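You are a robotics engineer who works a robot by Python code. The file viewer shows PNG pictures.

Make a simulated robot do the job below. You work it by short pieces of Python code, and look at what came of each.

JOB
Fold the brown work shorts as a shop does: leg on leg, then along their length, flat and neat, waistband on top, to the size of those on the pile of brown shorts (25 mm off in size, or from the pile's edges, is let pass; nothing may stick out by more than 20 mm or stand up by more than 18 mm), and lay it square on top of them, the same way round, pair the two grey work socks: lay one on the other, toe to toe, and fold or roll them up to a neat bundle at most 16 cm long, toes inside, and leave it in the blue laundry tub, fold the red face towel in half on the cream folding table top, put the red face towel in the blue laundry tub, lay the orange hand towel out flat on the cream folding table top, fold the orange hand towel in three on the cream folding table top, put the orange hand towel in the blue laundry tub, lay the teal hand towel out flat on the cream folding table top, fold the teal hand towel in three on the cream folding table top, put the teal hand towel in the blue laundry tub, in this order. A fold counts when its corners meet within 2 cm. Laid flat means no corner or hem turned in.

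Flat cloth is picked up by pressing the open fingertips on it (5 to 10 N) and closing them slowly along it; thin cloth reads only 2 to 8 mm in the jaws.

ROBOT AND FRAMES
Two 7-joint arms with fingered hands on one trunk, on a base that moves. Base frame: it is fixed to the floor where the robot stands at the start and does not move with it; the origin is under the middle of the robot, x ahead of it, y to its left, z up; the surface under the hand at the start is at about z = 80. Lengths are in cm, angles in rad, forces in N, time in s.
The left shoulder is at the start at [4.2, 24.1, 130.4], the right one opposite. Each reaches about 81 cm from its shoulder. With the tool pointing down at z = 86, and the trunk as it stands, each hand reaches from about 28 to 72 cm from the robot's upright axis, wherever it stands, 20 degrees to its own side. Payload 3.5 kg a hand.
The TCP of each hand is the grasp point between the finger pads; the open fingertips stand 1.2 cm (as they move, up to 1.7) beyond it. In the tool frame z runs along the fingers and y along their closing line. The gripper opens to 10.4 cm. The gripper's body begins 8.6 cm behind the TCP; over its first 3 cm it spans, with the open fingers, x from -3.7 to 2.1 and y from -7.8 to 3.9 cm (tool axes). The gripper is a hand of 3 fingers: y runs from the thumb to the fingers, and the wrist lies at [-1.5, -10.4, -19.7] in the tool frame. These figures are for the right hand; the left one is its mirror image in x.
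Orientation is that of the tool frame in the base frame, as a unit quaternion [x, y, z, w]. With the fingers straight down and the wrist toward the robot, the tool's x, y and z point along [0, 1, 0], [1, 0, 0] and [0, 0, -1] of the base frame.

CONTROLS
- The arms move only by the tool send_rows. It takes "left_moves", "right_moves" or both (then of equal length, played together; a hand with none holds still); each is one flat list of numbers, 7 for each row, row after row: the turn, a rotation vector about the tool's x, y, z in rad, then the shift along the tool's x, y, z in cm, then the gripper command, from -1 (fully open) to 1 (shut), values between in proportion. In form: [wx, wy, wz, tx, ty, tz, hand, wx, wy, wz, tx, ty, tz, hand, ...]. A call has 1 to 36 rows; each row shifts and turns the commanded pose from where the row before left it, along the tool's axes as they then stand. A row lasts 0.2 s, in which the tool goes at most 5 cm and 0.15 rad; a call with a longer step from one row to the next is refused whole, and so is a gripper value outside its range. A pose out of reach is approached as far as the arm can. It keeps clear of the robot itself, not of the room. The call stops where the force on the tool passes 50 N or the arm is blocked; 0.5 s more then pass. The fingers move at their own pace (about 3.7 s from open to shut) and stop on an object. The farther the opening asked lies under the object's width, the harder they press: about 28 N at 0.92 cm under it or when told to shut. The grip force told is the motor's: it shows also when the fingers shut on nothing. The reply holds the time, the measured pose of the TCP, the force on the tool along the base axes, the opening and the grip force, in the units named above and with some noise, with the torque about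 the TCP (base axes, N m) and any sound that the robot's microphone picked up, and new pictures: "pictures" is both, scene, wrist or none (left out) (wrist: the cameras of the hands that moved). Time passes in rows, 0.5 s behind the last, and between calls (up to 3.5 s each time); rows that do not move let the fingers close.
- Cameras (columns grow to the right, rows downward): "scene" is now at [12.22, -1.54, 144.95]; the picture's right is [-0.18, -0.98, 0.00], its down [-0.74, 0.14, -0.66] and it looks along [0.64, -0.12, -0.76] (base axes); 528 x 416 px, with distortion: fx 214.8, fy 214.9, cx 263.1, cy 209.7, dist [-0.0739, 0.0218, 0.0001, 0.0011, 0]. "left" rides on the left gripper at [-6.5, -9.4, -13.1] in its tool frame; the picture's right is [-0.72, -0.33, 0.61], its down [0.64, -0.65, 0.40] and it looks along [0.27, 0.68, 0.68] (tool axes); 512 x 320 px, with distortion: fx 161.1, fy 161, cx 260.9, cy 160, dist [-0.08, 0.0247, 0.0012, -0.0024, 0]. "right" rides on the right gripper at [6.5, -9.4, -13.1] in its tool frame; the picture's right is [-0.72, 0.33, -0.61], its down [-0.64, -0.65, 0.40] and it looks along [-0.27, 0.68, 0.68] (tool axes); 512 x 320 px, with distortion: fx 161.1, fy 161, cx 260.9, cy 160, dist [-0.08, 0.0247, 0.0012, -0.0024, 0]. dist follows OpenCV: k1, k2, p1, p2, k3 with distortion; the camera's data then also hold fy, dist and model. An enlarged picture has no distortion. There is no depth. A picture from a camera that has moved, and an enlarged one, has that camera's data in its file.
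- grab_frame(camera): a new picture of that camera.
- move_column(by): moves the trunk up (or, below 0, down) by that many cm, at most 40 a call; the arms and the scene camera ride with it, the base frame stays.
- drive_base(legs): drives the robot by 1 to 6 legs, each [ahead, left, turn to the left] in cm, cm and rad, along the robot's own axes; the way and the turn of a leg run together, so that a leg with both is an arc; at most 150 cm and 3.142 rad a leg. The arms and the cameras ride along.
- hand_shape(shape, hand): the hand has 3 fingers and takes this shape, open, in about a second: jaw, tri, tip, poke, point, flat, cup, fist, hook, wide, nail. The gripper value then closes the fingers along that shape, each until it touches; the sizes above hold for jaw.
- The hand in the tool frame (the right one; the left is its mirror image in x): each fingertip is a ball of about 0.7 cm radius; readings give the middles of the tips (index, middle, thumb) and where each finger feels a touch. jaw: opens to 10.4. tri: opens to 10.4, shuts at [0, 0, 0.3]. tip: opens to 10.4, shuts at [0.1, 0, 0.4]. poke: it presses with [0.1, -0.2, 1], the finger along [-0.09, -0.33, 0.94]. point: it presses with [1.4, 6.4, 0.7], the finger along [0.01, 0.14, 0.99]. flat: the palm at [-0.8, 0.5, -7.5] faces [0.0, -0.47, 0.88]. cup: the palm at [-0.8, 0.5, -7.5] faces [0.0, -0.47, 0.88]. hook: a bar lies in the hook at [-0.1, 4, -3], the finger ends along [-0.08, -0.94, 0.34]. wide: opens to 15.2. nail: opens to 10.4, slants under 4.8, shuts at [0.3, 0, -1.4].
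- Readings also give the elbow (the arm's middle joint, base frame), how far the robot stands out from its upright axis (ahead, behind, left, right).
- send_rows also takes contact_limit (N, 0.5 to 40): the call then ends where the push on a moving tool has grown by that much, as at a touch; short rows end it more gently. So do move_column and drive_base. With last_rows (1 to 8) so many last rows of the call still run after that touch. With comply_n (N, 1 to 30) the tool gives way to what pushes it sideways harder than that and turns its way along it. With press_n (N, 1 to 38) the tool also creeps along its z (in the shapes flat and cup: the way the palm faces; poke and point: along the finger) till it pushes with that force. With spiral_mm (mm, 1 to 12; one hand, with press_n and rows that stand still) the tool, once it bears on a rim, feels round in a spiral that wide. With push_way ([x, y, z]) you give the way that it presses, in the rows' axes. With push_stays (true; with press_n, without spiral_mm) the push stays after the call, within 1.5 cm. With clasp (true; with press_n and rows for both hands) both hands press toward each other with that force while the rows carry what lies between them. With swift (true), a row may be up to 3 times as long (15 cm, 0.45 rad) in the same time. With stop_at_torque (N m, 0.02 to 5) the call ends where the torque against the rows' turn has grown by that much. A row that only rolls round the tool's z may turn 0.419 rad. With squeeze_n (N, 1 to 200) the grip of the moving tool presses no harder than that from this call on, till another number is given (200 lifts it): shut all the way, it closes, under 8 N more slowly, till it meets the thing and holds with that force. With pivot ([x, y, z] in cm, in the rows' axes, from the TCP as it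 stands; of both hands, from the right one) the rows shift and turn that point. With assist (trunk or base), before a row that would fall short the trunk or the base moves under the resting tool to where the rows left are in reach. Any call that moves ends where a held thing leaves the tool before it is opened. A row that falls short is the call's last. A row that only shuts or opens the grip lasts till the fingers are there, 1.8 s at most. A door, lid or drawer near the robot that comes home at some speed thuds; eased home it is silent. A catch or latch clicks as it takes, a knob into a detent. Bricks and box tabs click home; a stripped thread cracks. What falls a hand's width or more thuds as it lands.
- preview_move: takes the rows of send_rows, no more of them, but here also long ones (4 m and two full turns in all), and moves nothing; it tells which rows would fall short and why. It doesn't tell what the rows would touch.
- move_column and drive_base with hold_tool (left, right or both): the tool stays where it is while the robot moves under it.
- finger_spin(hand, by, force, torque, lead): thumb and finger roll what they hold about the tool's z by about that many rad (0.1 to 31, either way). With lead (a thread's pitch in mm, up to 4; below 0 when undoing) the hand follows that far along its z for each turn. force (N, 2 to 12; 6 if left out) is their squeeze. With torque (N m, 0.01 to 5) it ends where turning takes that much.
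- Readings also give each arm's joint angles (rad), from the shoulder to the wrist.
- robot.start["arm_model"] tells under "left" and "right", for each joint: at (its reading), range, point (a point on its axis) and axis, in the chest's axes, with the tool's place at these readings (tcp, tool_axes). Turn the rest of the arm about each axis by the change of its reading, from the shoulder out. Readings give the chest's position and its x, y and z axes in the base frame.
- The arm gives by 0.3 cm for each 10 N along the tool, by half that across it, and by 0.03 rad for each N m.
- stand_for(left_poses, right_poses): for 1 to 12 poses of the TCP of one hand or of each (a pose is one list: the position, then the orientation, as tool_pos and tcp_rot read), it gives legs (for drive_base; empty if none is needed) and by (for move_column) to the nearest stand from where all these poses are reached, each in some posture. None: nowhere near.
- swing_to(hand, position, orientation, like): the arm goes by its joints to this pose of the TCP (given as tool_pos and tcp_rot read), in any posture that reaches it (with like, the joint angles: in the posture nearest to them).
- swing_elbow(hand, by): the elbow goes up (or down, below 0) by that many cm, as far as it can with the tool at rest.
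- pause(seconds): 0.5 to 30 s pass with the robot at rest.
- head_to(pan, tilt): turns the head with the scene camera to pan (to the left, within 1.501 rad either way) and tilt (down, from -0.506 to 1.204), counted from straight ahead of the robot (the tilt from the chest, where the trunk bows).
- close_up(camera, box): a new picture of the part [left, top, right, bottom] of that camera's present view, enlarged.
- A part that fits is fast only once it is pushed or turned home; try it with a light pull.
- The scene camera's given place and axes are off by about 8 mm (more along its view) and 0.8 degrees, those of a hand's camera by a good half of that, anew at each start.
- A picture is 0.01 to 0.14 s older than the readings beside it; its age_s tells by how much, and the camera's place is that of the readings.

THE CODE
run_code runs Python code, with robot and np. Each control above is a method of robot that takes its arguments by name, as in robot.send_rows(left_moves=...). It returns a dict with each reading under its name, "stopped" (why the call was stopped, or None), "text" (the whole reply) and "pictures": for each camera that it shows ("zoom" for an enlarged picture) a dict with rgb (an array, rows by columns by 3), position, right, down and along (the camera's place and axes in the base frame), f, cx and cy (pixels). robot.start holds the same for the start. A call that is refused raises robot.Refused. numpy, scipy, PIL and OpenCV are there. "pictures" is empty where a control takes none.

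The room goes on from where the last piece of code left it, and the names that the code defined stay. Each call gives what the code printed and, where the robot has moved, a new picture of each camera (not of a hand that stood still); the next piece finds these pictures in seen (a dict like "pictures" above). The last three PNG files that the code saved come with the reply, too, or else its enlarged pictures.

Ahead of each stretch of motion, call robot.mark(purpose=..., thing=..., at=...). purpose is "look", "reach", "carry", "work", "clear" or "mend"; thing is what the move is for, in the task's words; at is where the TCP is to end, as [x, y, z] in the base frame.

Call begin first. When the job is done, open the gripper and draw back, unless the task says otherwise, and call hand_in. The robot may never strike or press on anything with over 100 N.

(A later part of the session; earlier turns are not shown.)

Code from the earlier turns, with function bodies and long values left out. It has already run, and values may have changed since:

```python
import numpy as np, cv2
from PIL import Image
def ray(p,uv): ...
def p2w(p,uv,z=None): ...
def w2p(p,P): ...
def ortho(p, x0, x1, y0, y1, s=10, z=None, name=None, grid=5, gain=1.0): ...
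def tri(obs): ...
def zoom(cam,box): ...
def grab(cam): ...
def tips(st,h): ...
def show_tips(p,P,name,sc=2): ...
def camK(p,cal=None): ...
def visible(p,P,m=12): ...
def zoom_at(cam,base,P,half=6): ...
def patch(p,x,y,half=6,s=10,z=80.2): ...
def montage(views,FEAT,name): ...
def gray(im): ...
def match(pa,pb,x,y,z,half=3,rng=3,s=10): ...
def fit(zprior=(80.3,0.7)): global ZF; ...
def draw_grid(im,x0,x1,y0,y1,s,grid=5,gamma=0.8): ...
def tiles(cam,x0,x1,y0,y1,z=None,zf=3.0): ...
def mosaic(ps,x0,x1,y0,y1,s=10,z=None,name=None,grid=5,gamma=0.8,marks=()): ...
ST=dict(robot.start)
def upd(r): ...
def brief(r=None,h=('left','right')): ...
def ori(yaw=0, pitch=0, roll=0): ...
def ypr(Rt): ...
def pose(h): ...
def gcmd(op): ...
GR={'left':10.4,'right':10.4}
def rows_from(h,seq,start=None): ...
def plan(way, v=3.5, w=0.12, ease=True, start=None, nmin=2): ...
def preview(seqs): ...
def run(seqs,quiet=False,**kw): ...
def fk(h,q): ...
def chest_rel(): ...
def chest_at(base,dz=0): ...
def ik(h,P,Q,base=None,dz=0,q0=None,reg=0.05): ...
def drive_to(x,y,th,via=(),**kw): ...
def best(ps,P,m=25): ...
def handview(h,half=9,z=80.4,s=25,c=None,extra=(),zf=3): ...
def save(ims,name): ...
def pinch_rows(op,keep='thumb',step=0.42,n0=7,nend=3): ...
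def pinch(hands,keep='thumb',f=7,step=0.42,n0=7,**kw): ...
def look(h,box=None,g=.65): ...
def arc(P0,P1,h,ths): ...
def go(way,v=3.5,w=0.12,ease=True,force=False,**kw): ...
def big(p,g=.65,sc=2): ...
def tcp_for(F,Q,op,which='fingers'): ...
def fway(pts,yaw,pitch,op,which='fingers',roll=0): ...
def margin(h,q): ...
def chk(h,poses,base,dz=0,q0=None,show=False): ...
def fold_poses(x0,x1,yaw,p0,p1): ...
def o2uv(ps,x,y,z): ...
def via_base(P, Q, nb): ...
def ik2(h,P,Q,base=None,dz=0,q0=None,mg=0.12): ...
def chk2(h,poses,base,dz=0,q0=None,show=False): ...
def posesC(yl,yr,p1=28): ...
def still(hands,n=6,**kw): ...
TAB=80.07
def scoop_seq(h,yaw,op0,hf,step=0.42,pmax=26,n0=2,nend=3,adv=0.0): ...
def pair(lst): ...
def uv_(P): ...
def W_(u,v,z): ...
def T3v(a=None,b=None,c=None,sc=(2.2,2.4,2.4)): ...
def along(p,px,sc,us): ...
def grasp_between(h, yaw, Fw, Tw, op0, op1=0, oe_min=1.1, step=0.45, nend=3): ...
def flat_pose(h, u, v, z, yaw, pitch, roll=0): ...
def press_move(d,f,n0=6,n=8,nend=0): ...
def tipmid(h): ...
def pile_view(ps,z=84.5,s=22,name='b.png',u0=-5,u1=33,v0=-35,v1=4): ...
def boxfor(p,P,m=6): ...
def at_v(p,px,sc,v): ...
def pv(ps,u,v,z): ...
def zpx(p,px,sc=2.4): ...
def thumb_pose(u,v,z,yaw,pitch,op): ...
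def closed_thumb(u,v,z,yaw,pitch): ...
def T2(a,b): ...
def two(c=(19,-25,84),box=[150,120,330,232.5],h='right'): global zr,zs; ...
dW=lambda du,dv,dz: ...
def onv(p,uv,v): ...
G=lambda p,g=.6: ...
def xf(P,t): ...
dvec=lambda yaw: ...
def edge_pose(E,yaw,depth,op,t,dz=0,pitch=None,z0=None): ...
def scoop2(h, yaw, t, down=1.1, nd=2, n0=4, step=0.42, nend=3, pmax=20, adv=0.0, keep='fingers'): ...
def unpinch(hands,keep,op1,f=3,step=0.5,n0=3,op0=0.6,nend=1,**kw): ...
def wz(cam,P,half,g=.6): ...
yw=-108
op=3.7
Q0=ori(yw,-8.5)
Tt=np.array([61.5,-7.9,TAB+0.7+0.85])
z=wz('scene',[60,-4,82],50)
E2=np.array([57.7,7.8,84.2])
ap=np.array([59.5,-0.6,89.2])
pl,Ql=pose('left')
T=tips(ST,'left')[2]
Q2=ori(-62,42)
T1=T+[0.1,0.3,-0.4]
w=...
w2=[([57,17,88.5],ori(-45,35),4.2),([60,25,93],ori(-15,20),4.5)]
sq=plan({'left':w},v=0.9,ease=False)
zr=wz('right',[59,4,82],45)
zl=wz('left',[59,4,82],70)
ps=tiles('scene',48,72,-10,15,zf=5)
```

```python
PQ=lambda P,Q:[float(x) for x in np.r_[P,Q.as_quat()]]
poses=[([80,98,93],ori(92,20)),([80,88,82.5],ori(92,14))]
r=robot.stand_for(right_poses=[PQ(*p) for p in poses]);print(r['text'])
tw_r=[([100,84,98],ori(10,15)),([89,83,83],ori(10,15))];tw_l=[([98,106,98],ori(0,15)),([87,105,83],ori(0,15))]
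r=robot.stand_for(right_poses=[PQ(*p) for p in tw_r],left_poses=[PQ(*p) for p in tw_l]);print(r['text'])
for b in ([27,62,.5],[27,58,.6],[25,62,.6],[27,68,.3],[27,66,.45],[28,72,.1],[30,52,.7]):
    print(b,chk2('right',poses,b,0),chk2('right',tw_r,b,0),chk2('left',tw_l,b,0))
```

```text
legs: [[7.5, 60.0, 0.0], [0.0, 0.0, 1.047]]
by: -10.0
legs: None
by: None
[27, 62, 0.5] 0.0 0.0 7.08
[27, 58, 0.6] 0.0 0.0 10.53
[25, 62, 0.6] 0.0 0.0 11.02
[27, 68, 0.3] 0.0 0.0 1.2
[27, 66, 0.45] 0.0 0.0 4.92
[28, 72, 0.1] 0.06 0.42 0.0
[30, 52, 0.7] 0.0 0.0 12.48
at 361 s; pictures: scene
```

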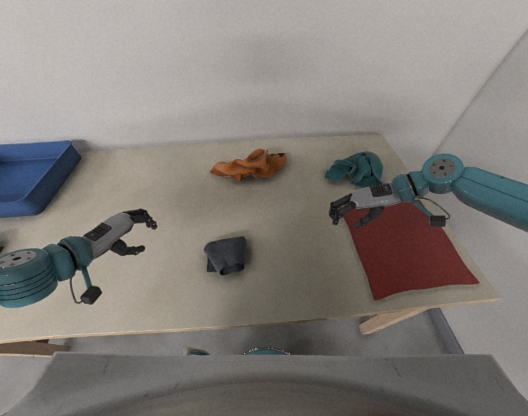

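```python
def safe(sq,**kw):
    args={}
    for h,s in sq.items():
        if len(s)>36: s=[s[i] for i in np.linspace(0,len(s)-1,36).round().astype(int)]
        args[h+'_moves']=[float(x) for x in rows_from(h,s).ravel()]
    t=robot.preview_move(**args)['text']
    if 'every row is in reach' not in t: print('PREVIEW:',t);raise RuntimeError('not run')
    return run(sq,**kw)
op=5.2;Q0=ori(91,20.5);F=np.array([60.0,4.1,83.05])
P0=tcp_for(F,Q0,op,'fingers')
robot.mark(purpose='reach',thing='grey work socks',at=[float(x) for x in P0])
go({'right':[(P0+[0.5,-4,5.5],ori(90,20),op),(P0+[0,-0.3,2.2],Q0,op),(P0,Q0,op)]},v=2.6)
print(tips(ST,'right').round(2))
zl=wz('left',[59,2,82],70)
Image.fromarray(np.hstack([cv2.resize(G(zl),None,fx=1.5,fy=1.5,interpolation=cv2.INTER_CUBIC),look('right',[150,120,350,245])])).save('a.png')
z=wz('scene',[60,2,82],45);Image.fromarray(G(z)).resize((1056,832),Image.LANCZOS).save('b.png')
```

```text
t 364.8 stopped: None base [18.78, -6.25, 0.004] chest [23.13, -6.45, 121.8]
  right pos [60.13, 0.92, 82.41] ypr [90.7 20.6 -0. ] F [0.3, 0.3, 3.4] open 5.13 grip 0.0 q [ 1.06  0.39 -1.51  1.5   1.78 -0.52 -0.95] elb [48.8, -39.3, 104.7]
  >> right_touch: [-, -, [0.27, -3.66, 1.22]] | right joints allow a turn about the tool's z of: [0.175, -2.443]
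[[59.53  4.14 83.24]
 [61.18  4.15 83.27]
 [60.17 -2.08 80.91]]
at 365 s; pictures: scene, right, a.png, b.png
```

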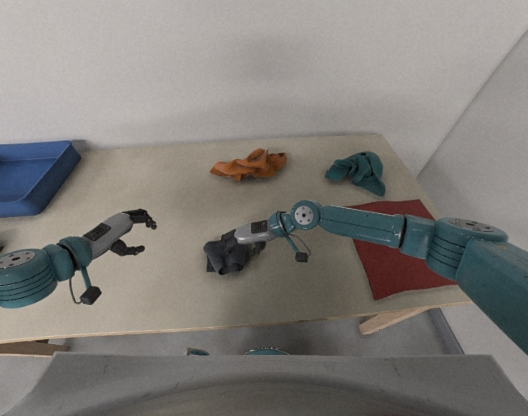

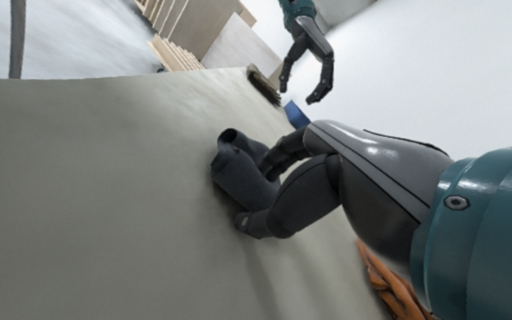

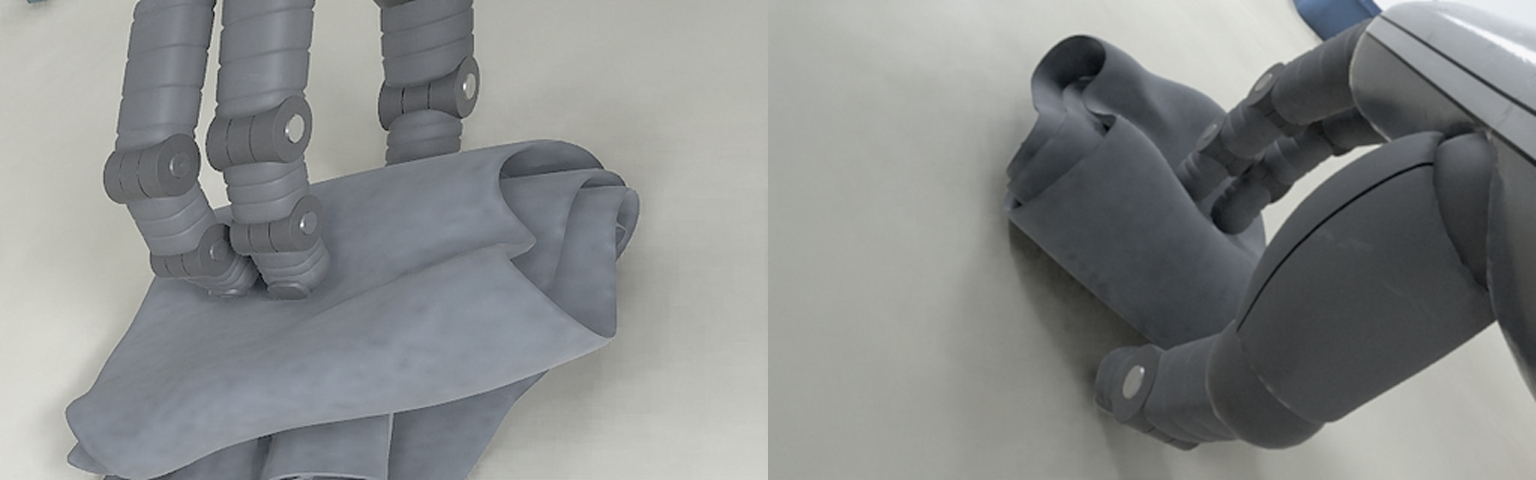

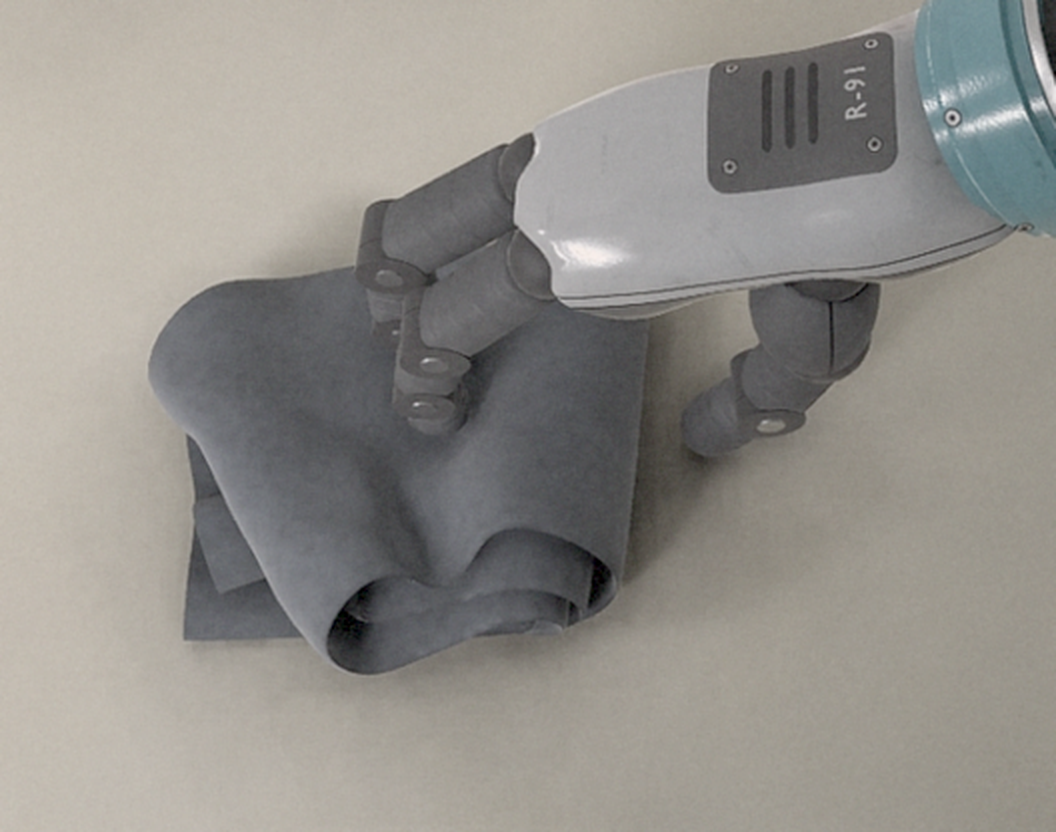

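```python
sq={'right':grasp_between('right',91,[60.3,4.4,82.55],80.92,5.2,op1=0,oe_min=1.4,step=0.48,nend=2)}
print([int(ypr(q)[1]) for p,q,o in sq['right']])
safe(sq,squeeze_n=10)
print(tips(ST,'right').round(2),ST['right_fingertips'])
zl=wz('left',[59,2,82],70)
Image.fromarray(np.hstack([cv2.resize(G(zl),None,fx=1.5,fy=1.5,interpolation=cv2.INTER_CUBIC),look('right',[150,120,350,245])])).save('a.png')
z=wz('scene',[60,2,82],45);Image.fromarray(G(z)).resize((1056,832),Image.LANCZOS).save('b.png')
```

```text
[21, 22, 23, 24, 26, 28, 31, 34, 34, 34, 34, 34, 34]
t 368.3 stopped: None base [18.78, -6.25, 0.004] chest [23.15, -6.45, 121.79]
  right pos [60.04, 2.93, 81.98] ypr [91.2 34.9 -0. ] F [0.3, -0.5, 2.7] open 2.07 grip 9.9 q [ 0.8   0.33 -1.22  1.35  2.05 -0.64 -1.45] elb [44.6, -37.6, 99.3]
  >> right joints allow a turn about the tool's z of: [0.349, -2.269]
[[59.34  4.38 82.65]
 [61.06  4.57 82.73]
 [59.94  1.98 81.31]] [[0.67, 1.58, 0.29], [-1.05, 1.76, 0.31], [0.12, -1.16, 0.01]]
at 369 s; pictures: scene, right, a.png, b.png
```

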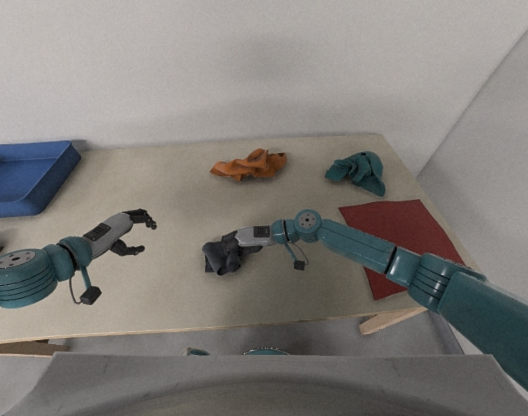

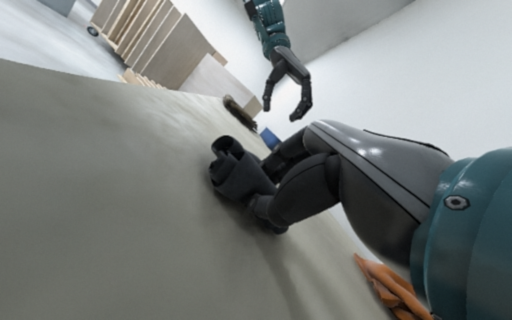

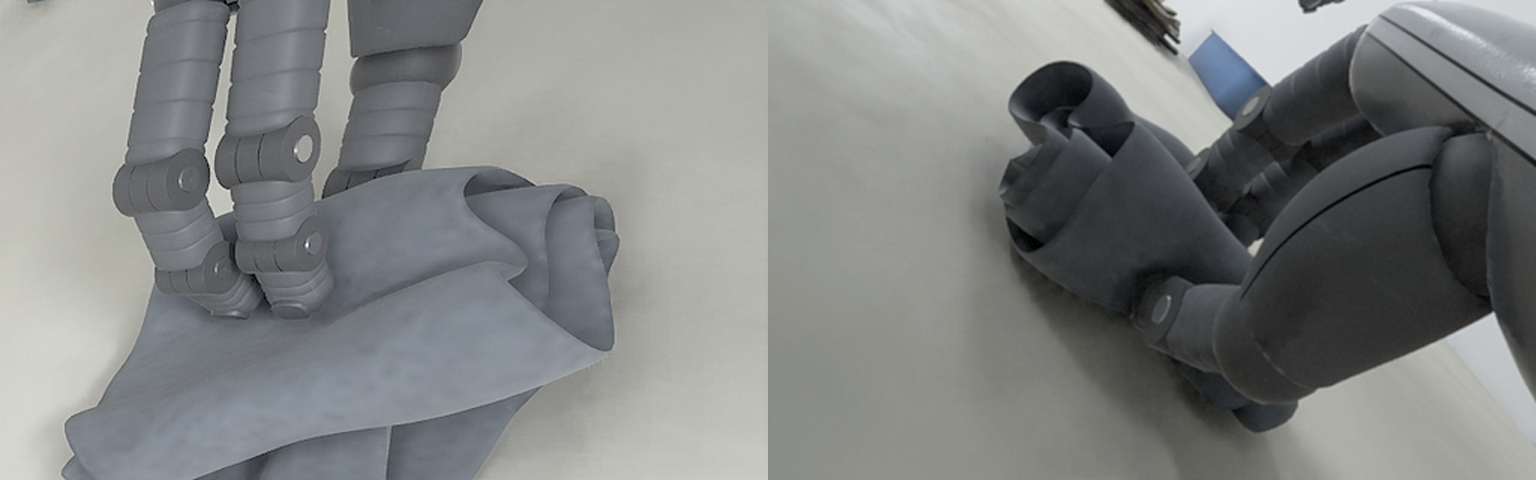

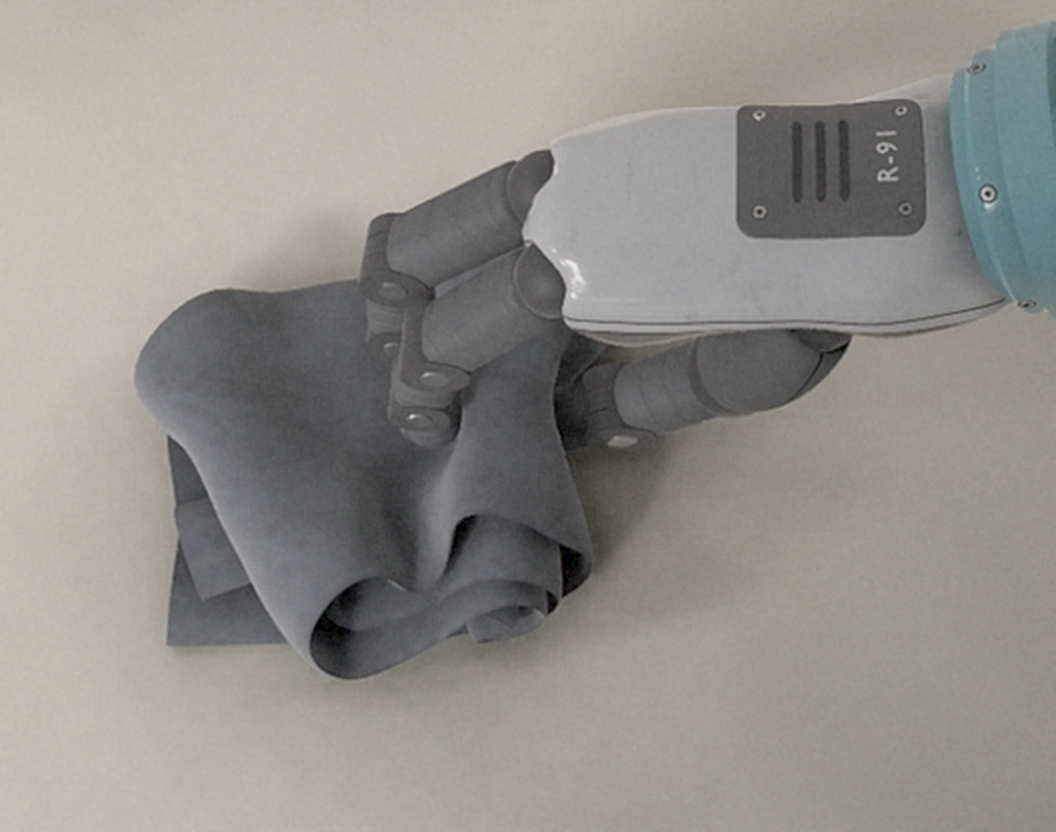

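```python
pr,Qr=pose('right')
robot.mark(purpose='carry',thing='grey work socks',at=[80,88,82.5])
go({'right':[(pr+[0.3,0.5,4],ori(90,38),0),([68,0,95],ori(75,36),0),([78,-5,101],ori(58,30),0)]},v=2.8)
z=wz('scene',[78,-3,97],45);Image.fromarray(G(z)).resize((1056,832),Image.LANCZOS).save('b.png')
zl=wz('left',[78,-3,97],70)
Image.fromarray(np.hstack([cv2.resize(G(zl),None,fx=1.5,fy=1.5,interpolation=cv2.INTER_CUBIC),look('right',[130,120,330,245])])).save('a.png')
```

```text
t 372.0 stopped: None base [18.79, -6.25, 0.004] chest [23.12, -6.45, 121.96]
  right pos [78.04, -5.03, 100.91] ypr [57.8 29.9 -0. ] F [-0.3, 0.9, 0.9] open 1.71 grip 10.2 q [ 1.55  0.54 -1.66  1.54  1.44 -0.24  0.02] elb [52.2, -43.5, 117.7]
  >> right joints allow a turn about the tool's z of: [0.0, 0.0]
at 373 s; pictures: scene, right, b.png, a.png
```

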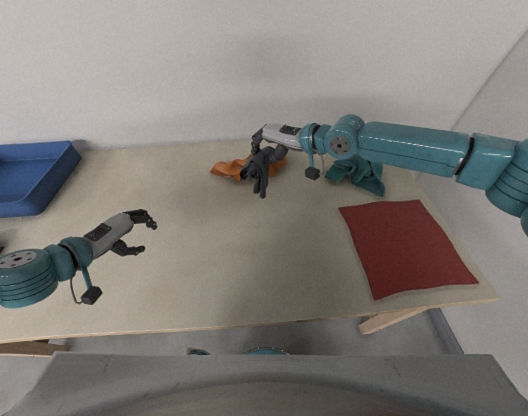

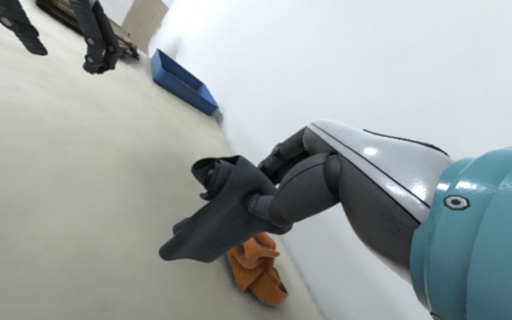

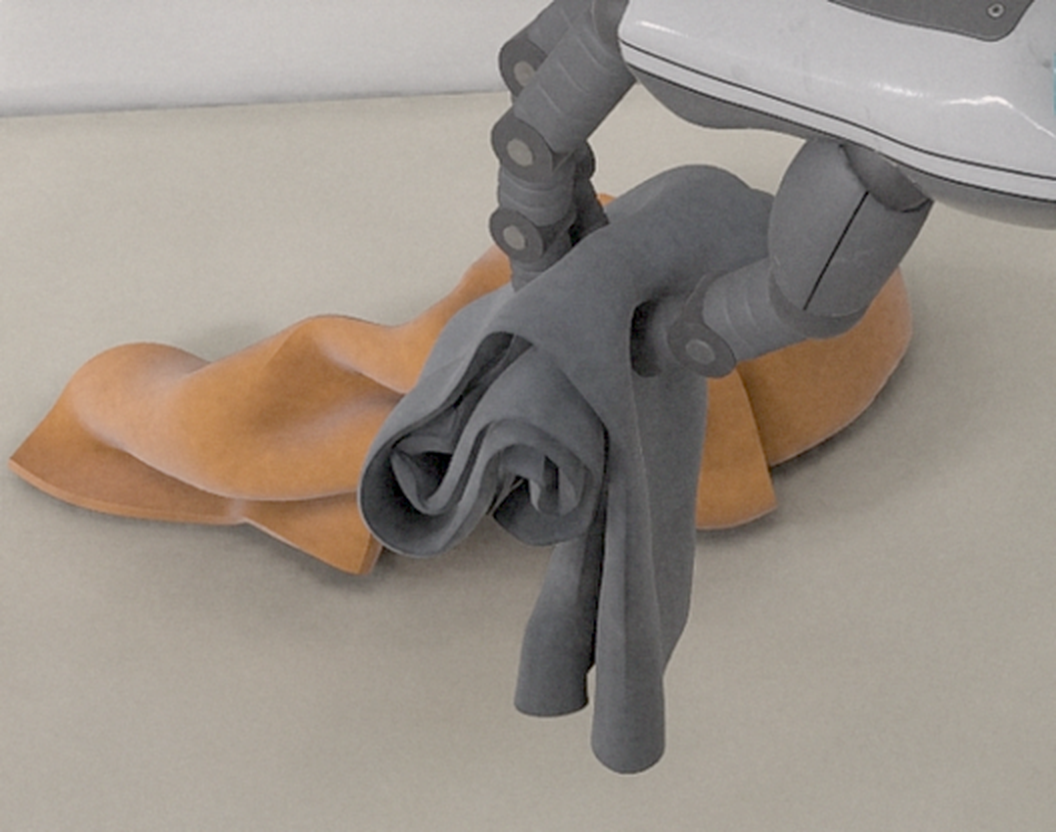

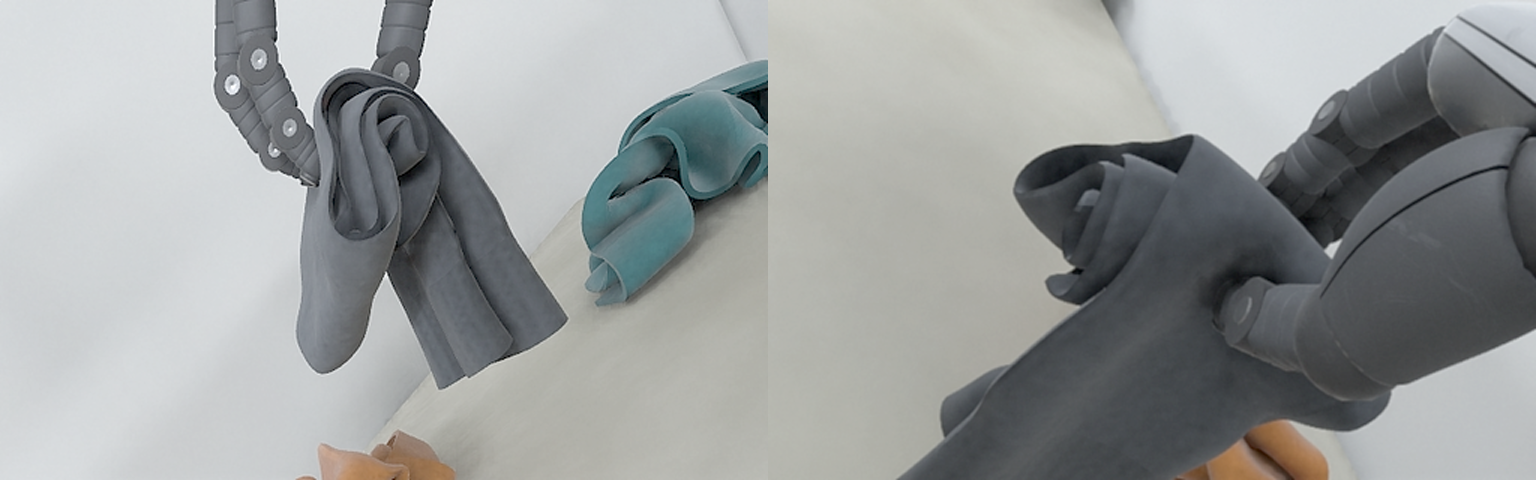

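```python
drive_to(24.5,58,0.6,via=[(20.3,28,0.3)])
ps=tiles('scene',62,114,66,120,z=84,zf=3)
mosaic(ps,60,116,64,120,s=14,z=88,name='a.png',gamma=.7);
mosaic(ps,60,116,64,120,s=14,z=80.4,name='b.png',gamma=.7);
```

```text
legs [[6.703, 33.75, 0.296], [16.894, 25.281, 0.3]]
t 377.0 stopped: None base [24.61, 57.86, 0.596] chest [28.2, 59.86, 121.96]
  left pos [41.16, 104.55, 91.94] ypr [12.4 24.1 -0.9] F [-1.8, -0.1, 2.0] open 4.37 grip 0.1 q [-1.1   1.48  0.53  2.34  2.86  0.39 -1.61] elb [-0.8, 105.7, 119.0]
  right pos [72.95, 91.7, 100.87] ypr [91.7 29.9 -0.1] F [-0.8, 0.5, 0.3] open 1.71 grip 10.3 q [ 1.55  0.54 -1.66  1.54  1.43 -0.24  0.02] elb [73.1, 45.3, 117.7]
at 379 s; pictures: scene, right, left, a.png, b.png
```

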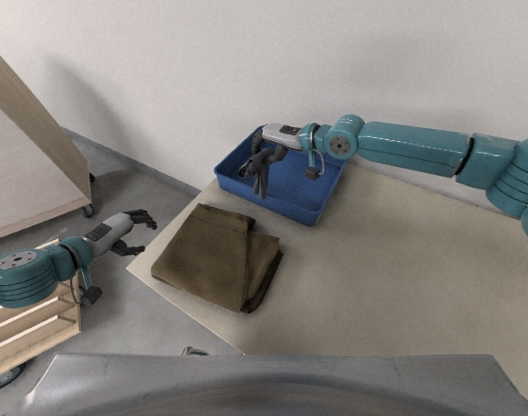

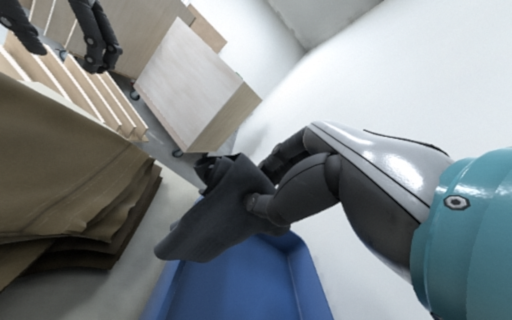

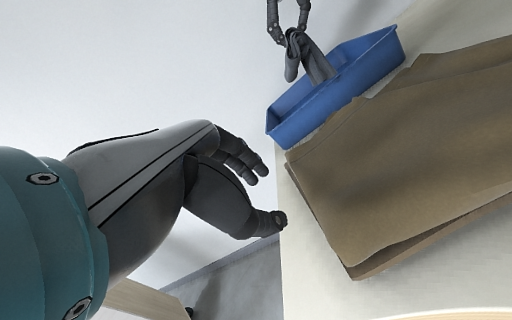

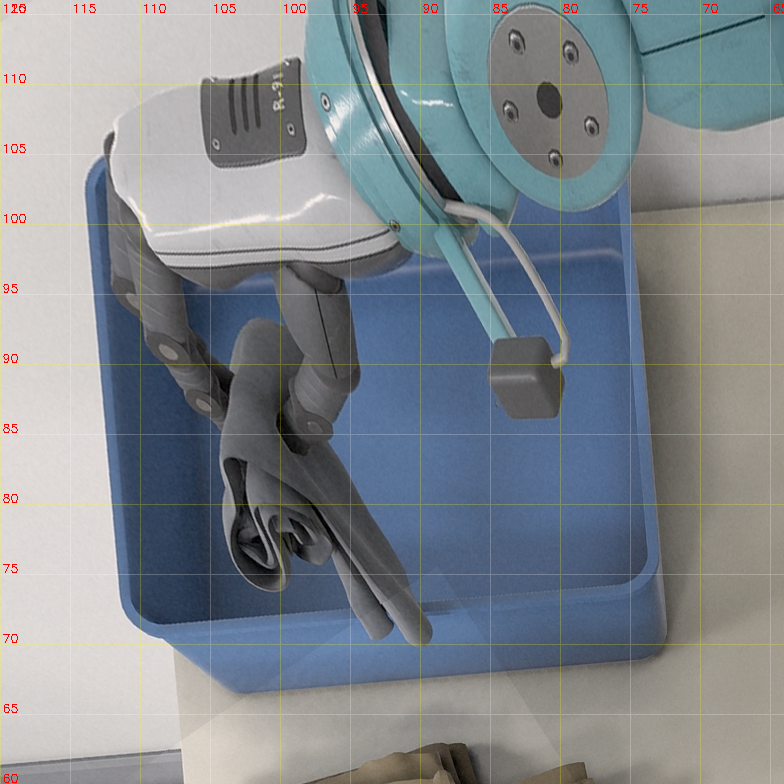

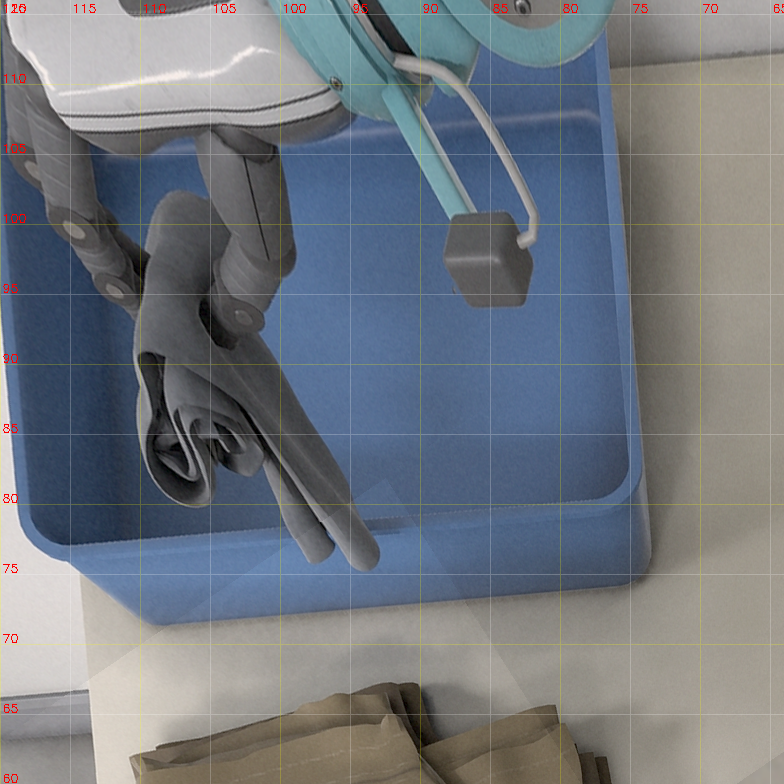

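```python
E3=np.array([80.7,91,82.5])
robot.mark(purpose='carry',thing='grey work socks',at=[float(x) for x in E3])
go({'right':[([79.5,99,98.5],ori(93,30),0),([80,102.2,90.5],ori(94,30),0),([80.3,97,86],ori(94,25),0),(E3,ori(94,18),0)]},v=2.0)
print(tips(ST,'right').round(2))
z=wz('scene',[80,94,83],45);Image.fromarray(G(z)).resize((1056,832),Image.LANCZOS).save('b.png')
Image.fromarray(look('right',[130,120,330,245])).save('a.png')
```

```text
PREVIEW: right hand would fall short: row 9, 10, 11 (row 9: the arm is stretched; short by 2.0 cm and 0.0 rad; another posture of the arm reaches the last pose; with assist the robot looks for a place from which the rows are in reach)
right fingertips at the last pose, as now bent (base frame): [[80.0, 92.4, 82.6], [81.7, 92.5, 82.6], [80.7, 89.9, 81.9]]
Traceback (most recent call last):
  File "code135", line 3, in <module>
    go({'right':[([79.5,99,98.5],ori(93,30),0),([80,102.2,90.5],ori(94,30),0),([80.3,97,86],ori(94,25),0),(E3,ori(94,18),0)]},v=2.0)
    ~~^^^^^^^^^^^^^^^^^^^^^^^^^^^^^^^^^^^^^^^^^^^^^^^^^^^^^^^^^^^^^^^^^^^^^^^^^^^^^^^^^^^^^^^^^^^^^^^^^^^^^^^^^^^^^^^^^^^^^^^^^^^^^^
  File "code23", line 10, in go
    if not force: raise RuntimeError('not run')
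                  ^^^^^^^^^^^^^^^^^^^^^^^^^^^^^
RuntimeError: not run
at 379 s; pictures: scene
```

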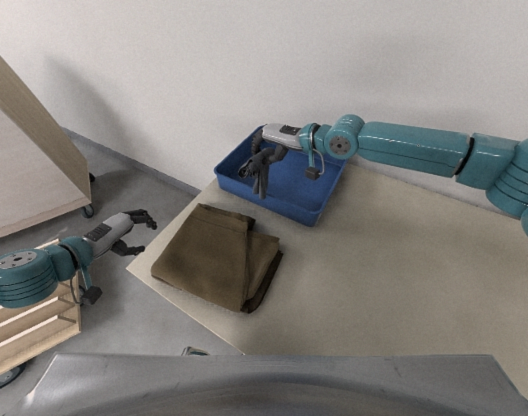

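```python
E3=np.array([80.7,88.5,82.5])
robot.mark(purpose='carry',thing='grey work socks',at=[float(x) for x in E3])
go({'right':[([79.3,97,98],ori(92,31),0),([80,99,90.3],ori(92,32),0),([80.3,94.2,86],ori(93,26),0),(E3,ori(94,18),0)]},v=2.0)
print(tips(ST,'right').round(2))
z=wz('scene',[80,92,83],45);Image.fromarray(G(z)).resize((1056,832),Image.LANCZOS).save('b.png')
Image.fromarray(look('right',[130,120,330,245])).save('a.png')
```

```text
PREVIEW: right hand would fall short: row 10 (row 10: the arm is stretched; short by 0.8 cm and 0.017 rad; another posture of the arm reaches the last pose; with assist the robot looks for a place from which the rows are in reach)
right fingertips at the last pose, as now bent (base frame): [[80.0, 89.8, 82.7], [81.7, 90.0, 82.7], [80.7, 87.4, 81.9]]
Traceback (most recent call last):
  File "code136", line 3, in <module>
    go({'right':[([79.3,97,98],ori(92,31),0),([80,99,90.3],ori(92,32),0),([80.3,94.2,86],ori(93,26),0),(E3,ori(94,18),0)]},v=2.0)
    ~~^^^^^^^^^^^^^^^^^^^^^^^^^^^^^^^^^^^^^^^^^^^^^^^^^^^^^^^^^^^^^^^^^^^^^^^^^^^^^^^^^^^^^^^^^^^^^^^^^^^^^^^^^^^^^^^^^^^^^^^^^^^
  File "code23", line 10, in go
    if not force: raise RuntimeError('not run')
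                  ^^^^^^^^^^^^^^^^^^^^^^^^^^^^^
RuntimeError: not run
at 379 s; pictures: scene
```

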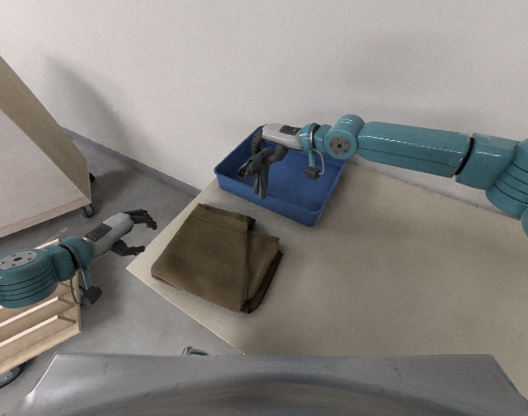

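```python
go({'right':[([79.3,96.5,98],ori(87,30),0),([80.2,98.6,90.3],ori(82,28),0),([80.4,94,86],ori(85,23),0),(E3,ori(91,18),0)]},v=2.0)
print(tips(ST,'right').round(2))
z=wz('scene',[80,92,83],45);Image.fromarray(G(z)).resize((1056,832),Image.LANCZOS).save('b.png')
Image.fromarray(look('right',[130,120,330,245])).save('a.png')
```

```text
t 382.3 stopped: None base [24.61, 57.91, 0.596] chest [28.15, 59.84, 122.02]
  right pos [80.7, 88.65, 82.82] ypr [91.  18.5  0.1] F [-0.6, 2.3, 5.8] open 1.73 grip 10.5 q [ 1.14  0.3  -1.28  0.82  1.95 -0.55 -1.06] elb [68.1, 50.2, 107.0]
  >> right joints allow a turn about the tool's z of: [0.0, -0.175]
[[79.93 90.07 83.  ]
 [81.78 90.03 82.97]
 [80.59 87.58 82.23]]
at 385 s; pictures: scene, right, b.png, a.png
```

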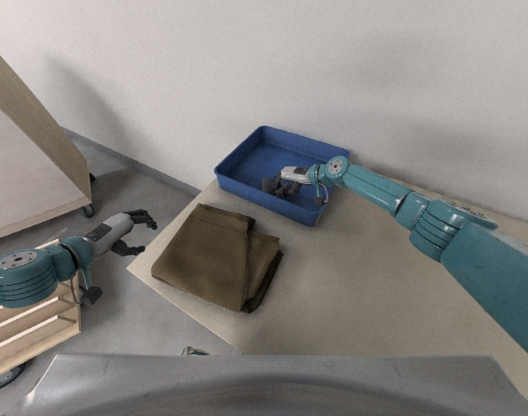

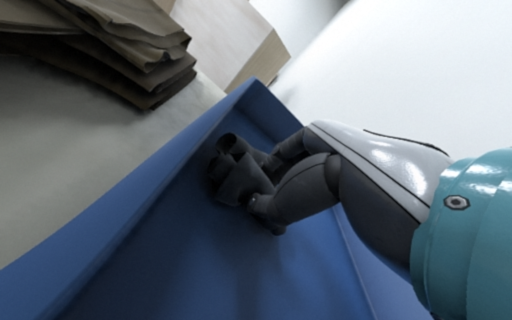

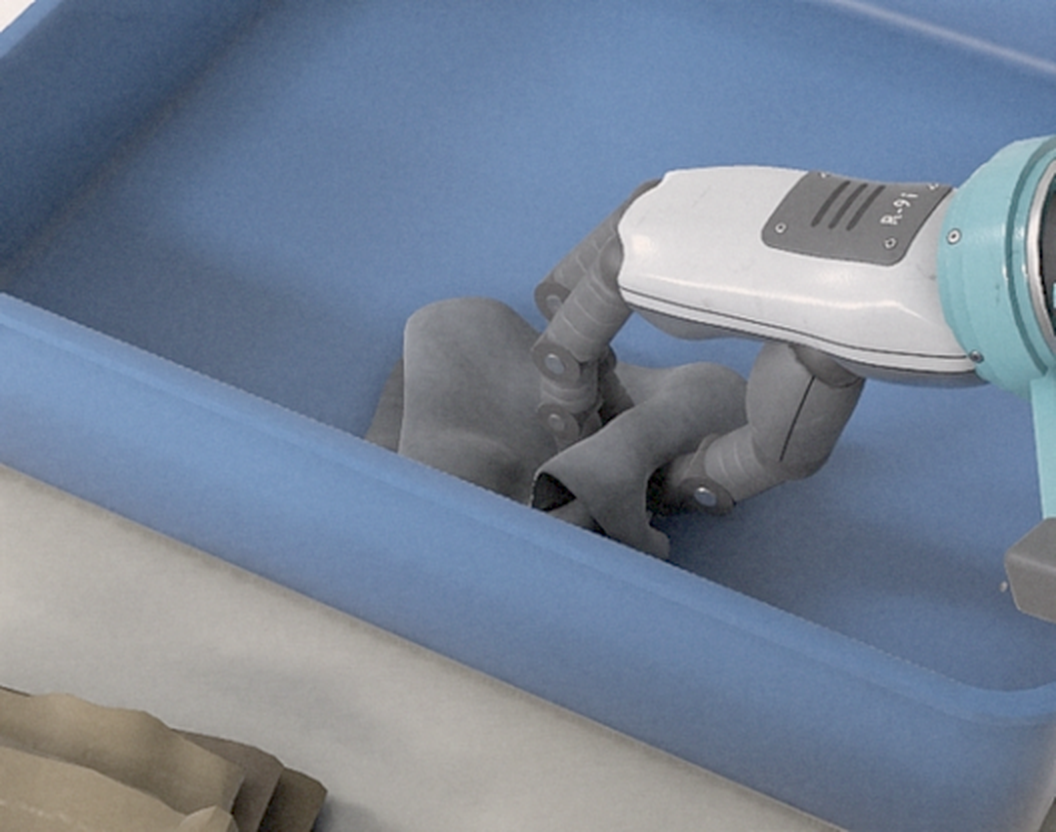

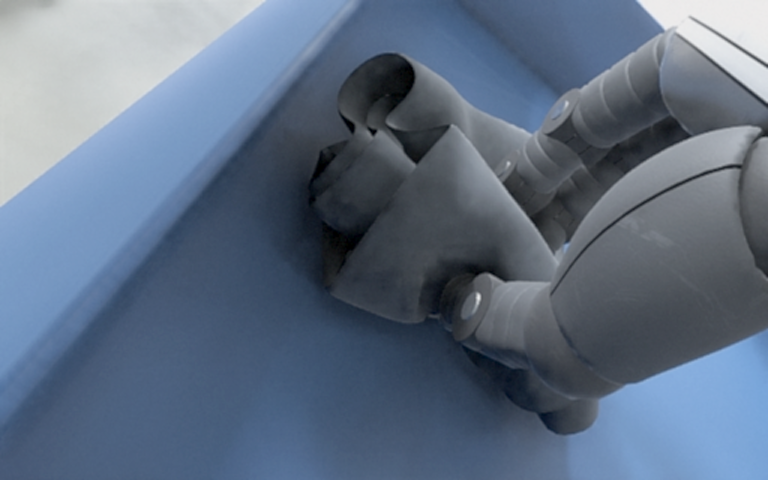

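```python
F=tips(ST,'right')[:2].mean(0)+[0,0,0.35]
w=[(tcp_for(F,ori(91,17),2.0,'fingers'),ori(91,17),2.0),(tcp_for(F+[0,0.2,0.2],ori(91,12),5.8,'fingers'),ori(91,12),5.8)]
w2=[(w[-1][0]+[0,0,5],ori(90,12),6.0),([77,84,95],ori(75,15),6.0),([70,76,98],ori(50,15),6.0)]
robot.mark(purpose='clear',thing='grey work socks',at=[70,76,98])
GR['right']=1.2
sq=plan({'right':w},v=0.8,ease=False);sq['right']+=plan({'right':w2},v=3.0,start={'right':w[-1]})['right']
safe(sq)
z=wz('scene',[80,92,83],45);Image.fromarray(G(z)).resize((1056,832),Image.LANCZOS).save('b.png')
zr=wz('right',[80,91,82],60);Image.fromarray(G(zr)).resize((1024,640),Image.LANCZOS).save('a.png')
ps=tiles('scene',70,92,80,104,z=82,zf=5)
mosaic(ps,68,94,78,106,s=26,z=82.5,name='c.png',gamma=.6);
```

```text
t 390.4 stopped: None base [24.61, 57.9, 0.596] chest [28.21, 59.86, 121.94]
  right pos [70.02, 76.01, 97.87] ypr [49.9 14.9 -0.2] F [-1.0, 0.5, 0.7] open 5.97 grip 0.1 q [ 1.36  0.78 -1.5   2.27  0.42 -1.31  1.32] elb [72.6, 37.9, 114.3]
  >> right joints allow a turn about the tool's z of: [1.745, -4.189]
at 390 s; pictures: scene, right, b.png, a.png, c.png
```

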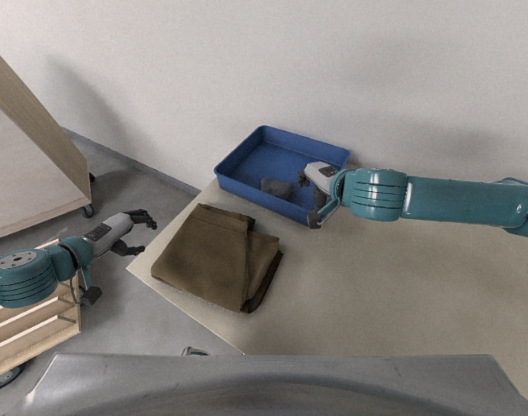

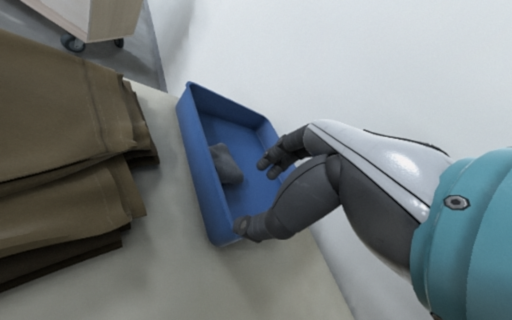

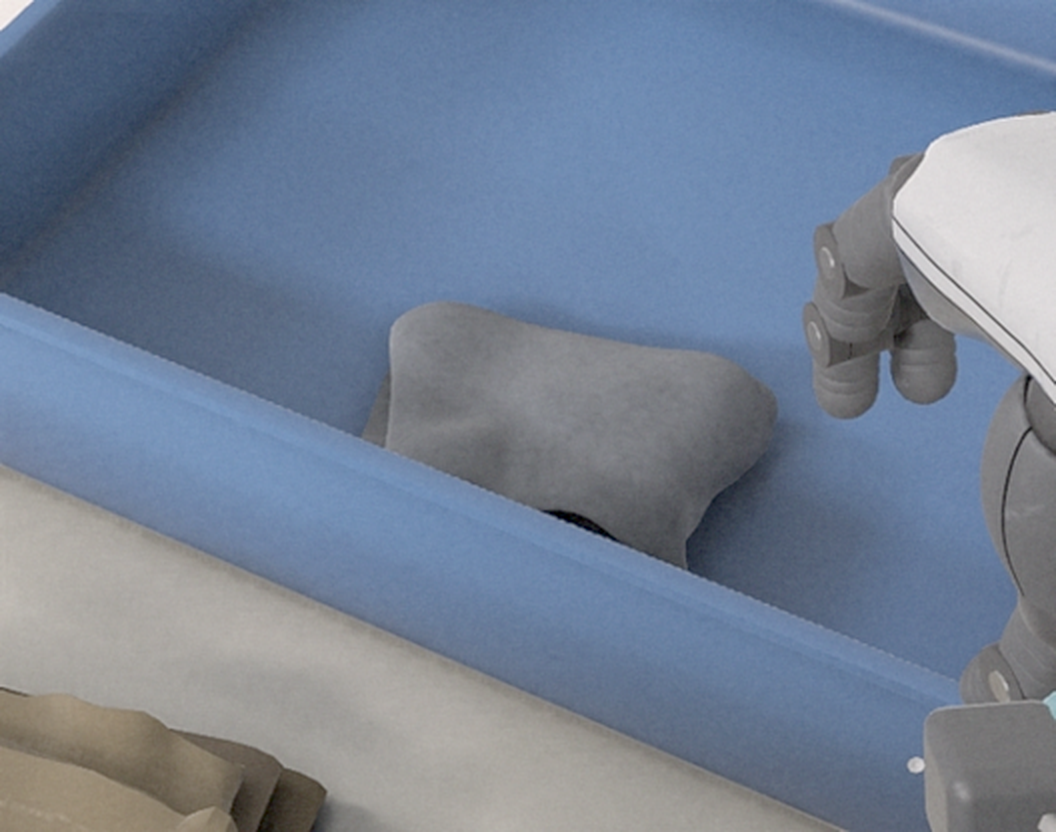

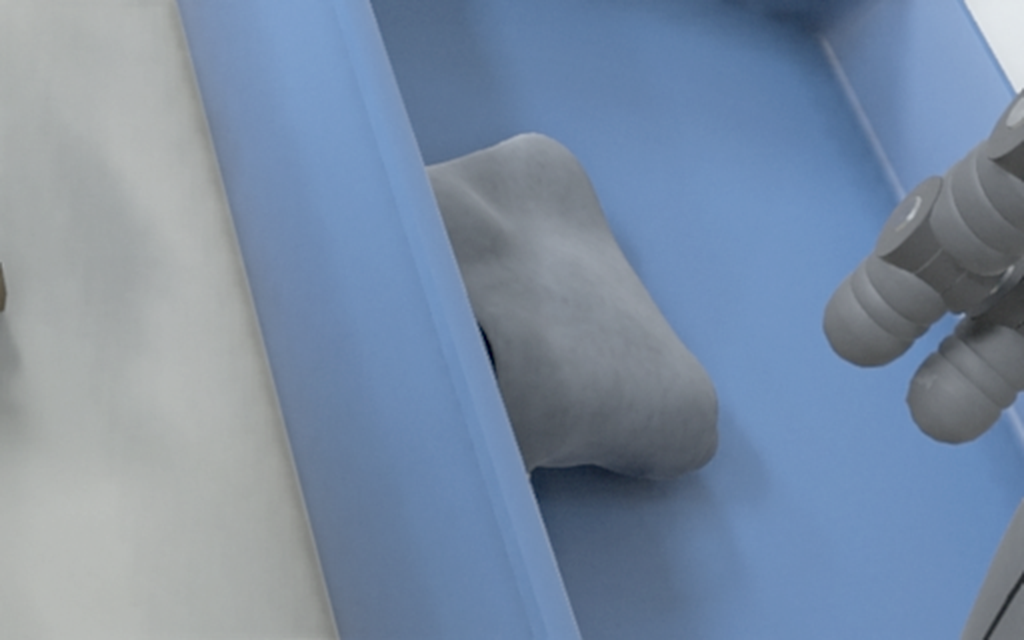

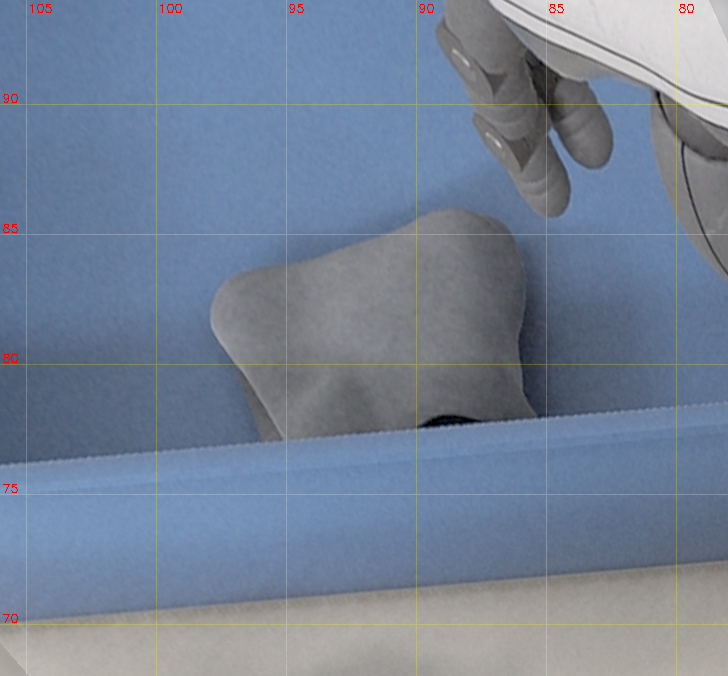

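```python
p0=robot.start['pictures']['scene'];p0['cam']='scene'
Image.fromarray(G(p0,.7)).resize((1056,832),Image.LANCZOS).save('a.png')
ps=tiles('scene',30,72,66,112,zf=4)
pile_view(ps,z=84,name='b.png')
for bx in (3,6,9,12):
    b=[bx,-51,0.08];out=[]
    for h,sg in(('left',1),('right',-1)):
        y=-48.5+sg*13.3
        out.append([chk2(h,[([45.8-sg*1,y,80.6],ori(4.4,pt))],b,0) for pt in (20,43)]+[chk2(h,[([71.5-sg*1,y+2,82],ori(4.4,pt))],b,0) for pt in (0,-10,-20)])
    print(bx,out)
```

```text
3 [[0.0, 0.0, 0.0, 1.51, 4.23], [0.0, 0.0, 0.0, 1.24, 3.97]]
6 [[0.0, 0.0, 0.0, 0.0, 1.84], [0.0, 0.0, 0.0, 0.0, 1.63]]
9 [[0.0, 0.0, 0.0, 0.0, 0.0], [0.0, 0.0, 0.0, 0.0, 0.0]]
12 [[0.0, 0.0, 0.0, 0.0, 0.0], [0.0, 0.0, 0.0, 0.0, 0.0]]
at 390 s; pictures: a.png, b.png
```

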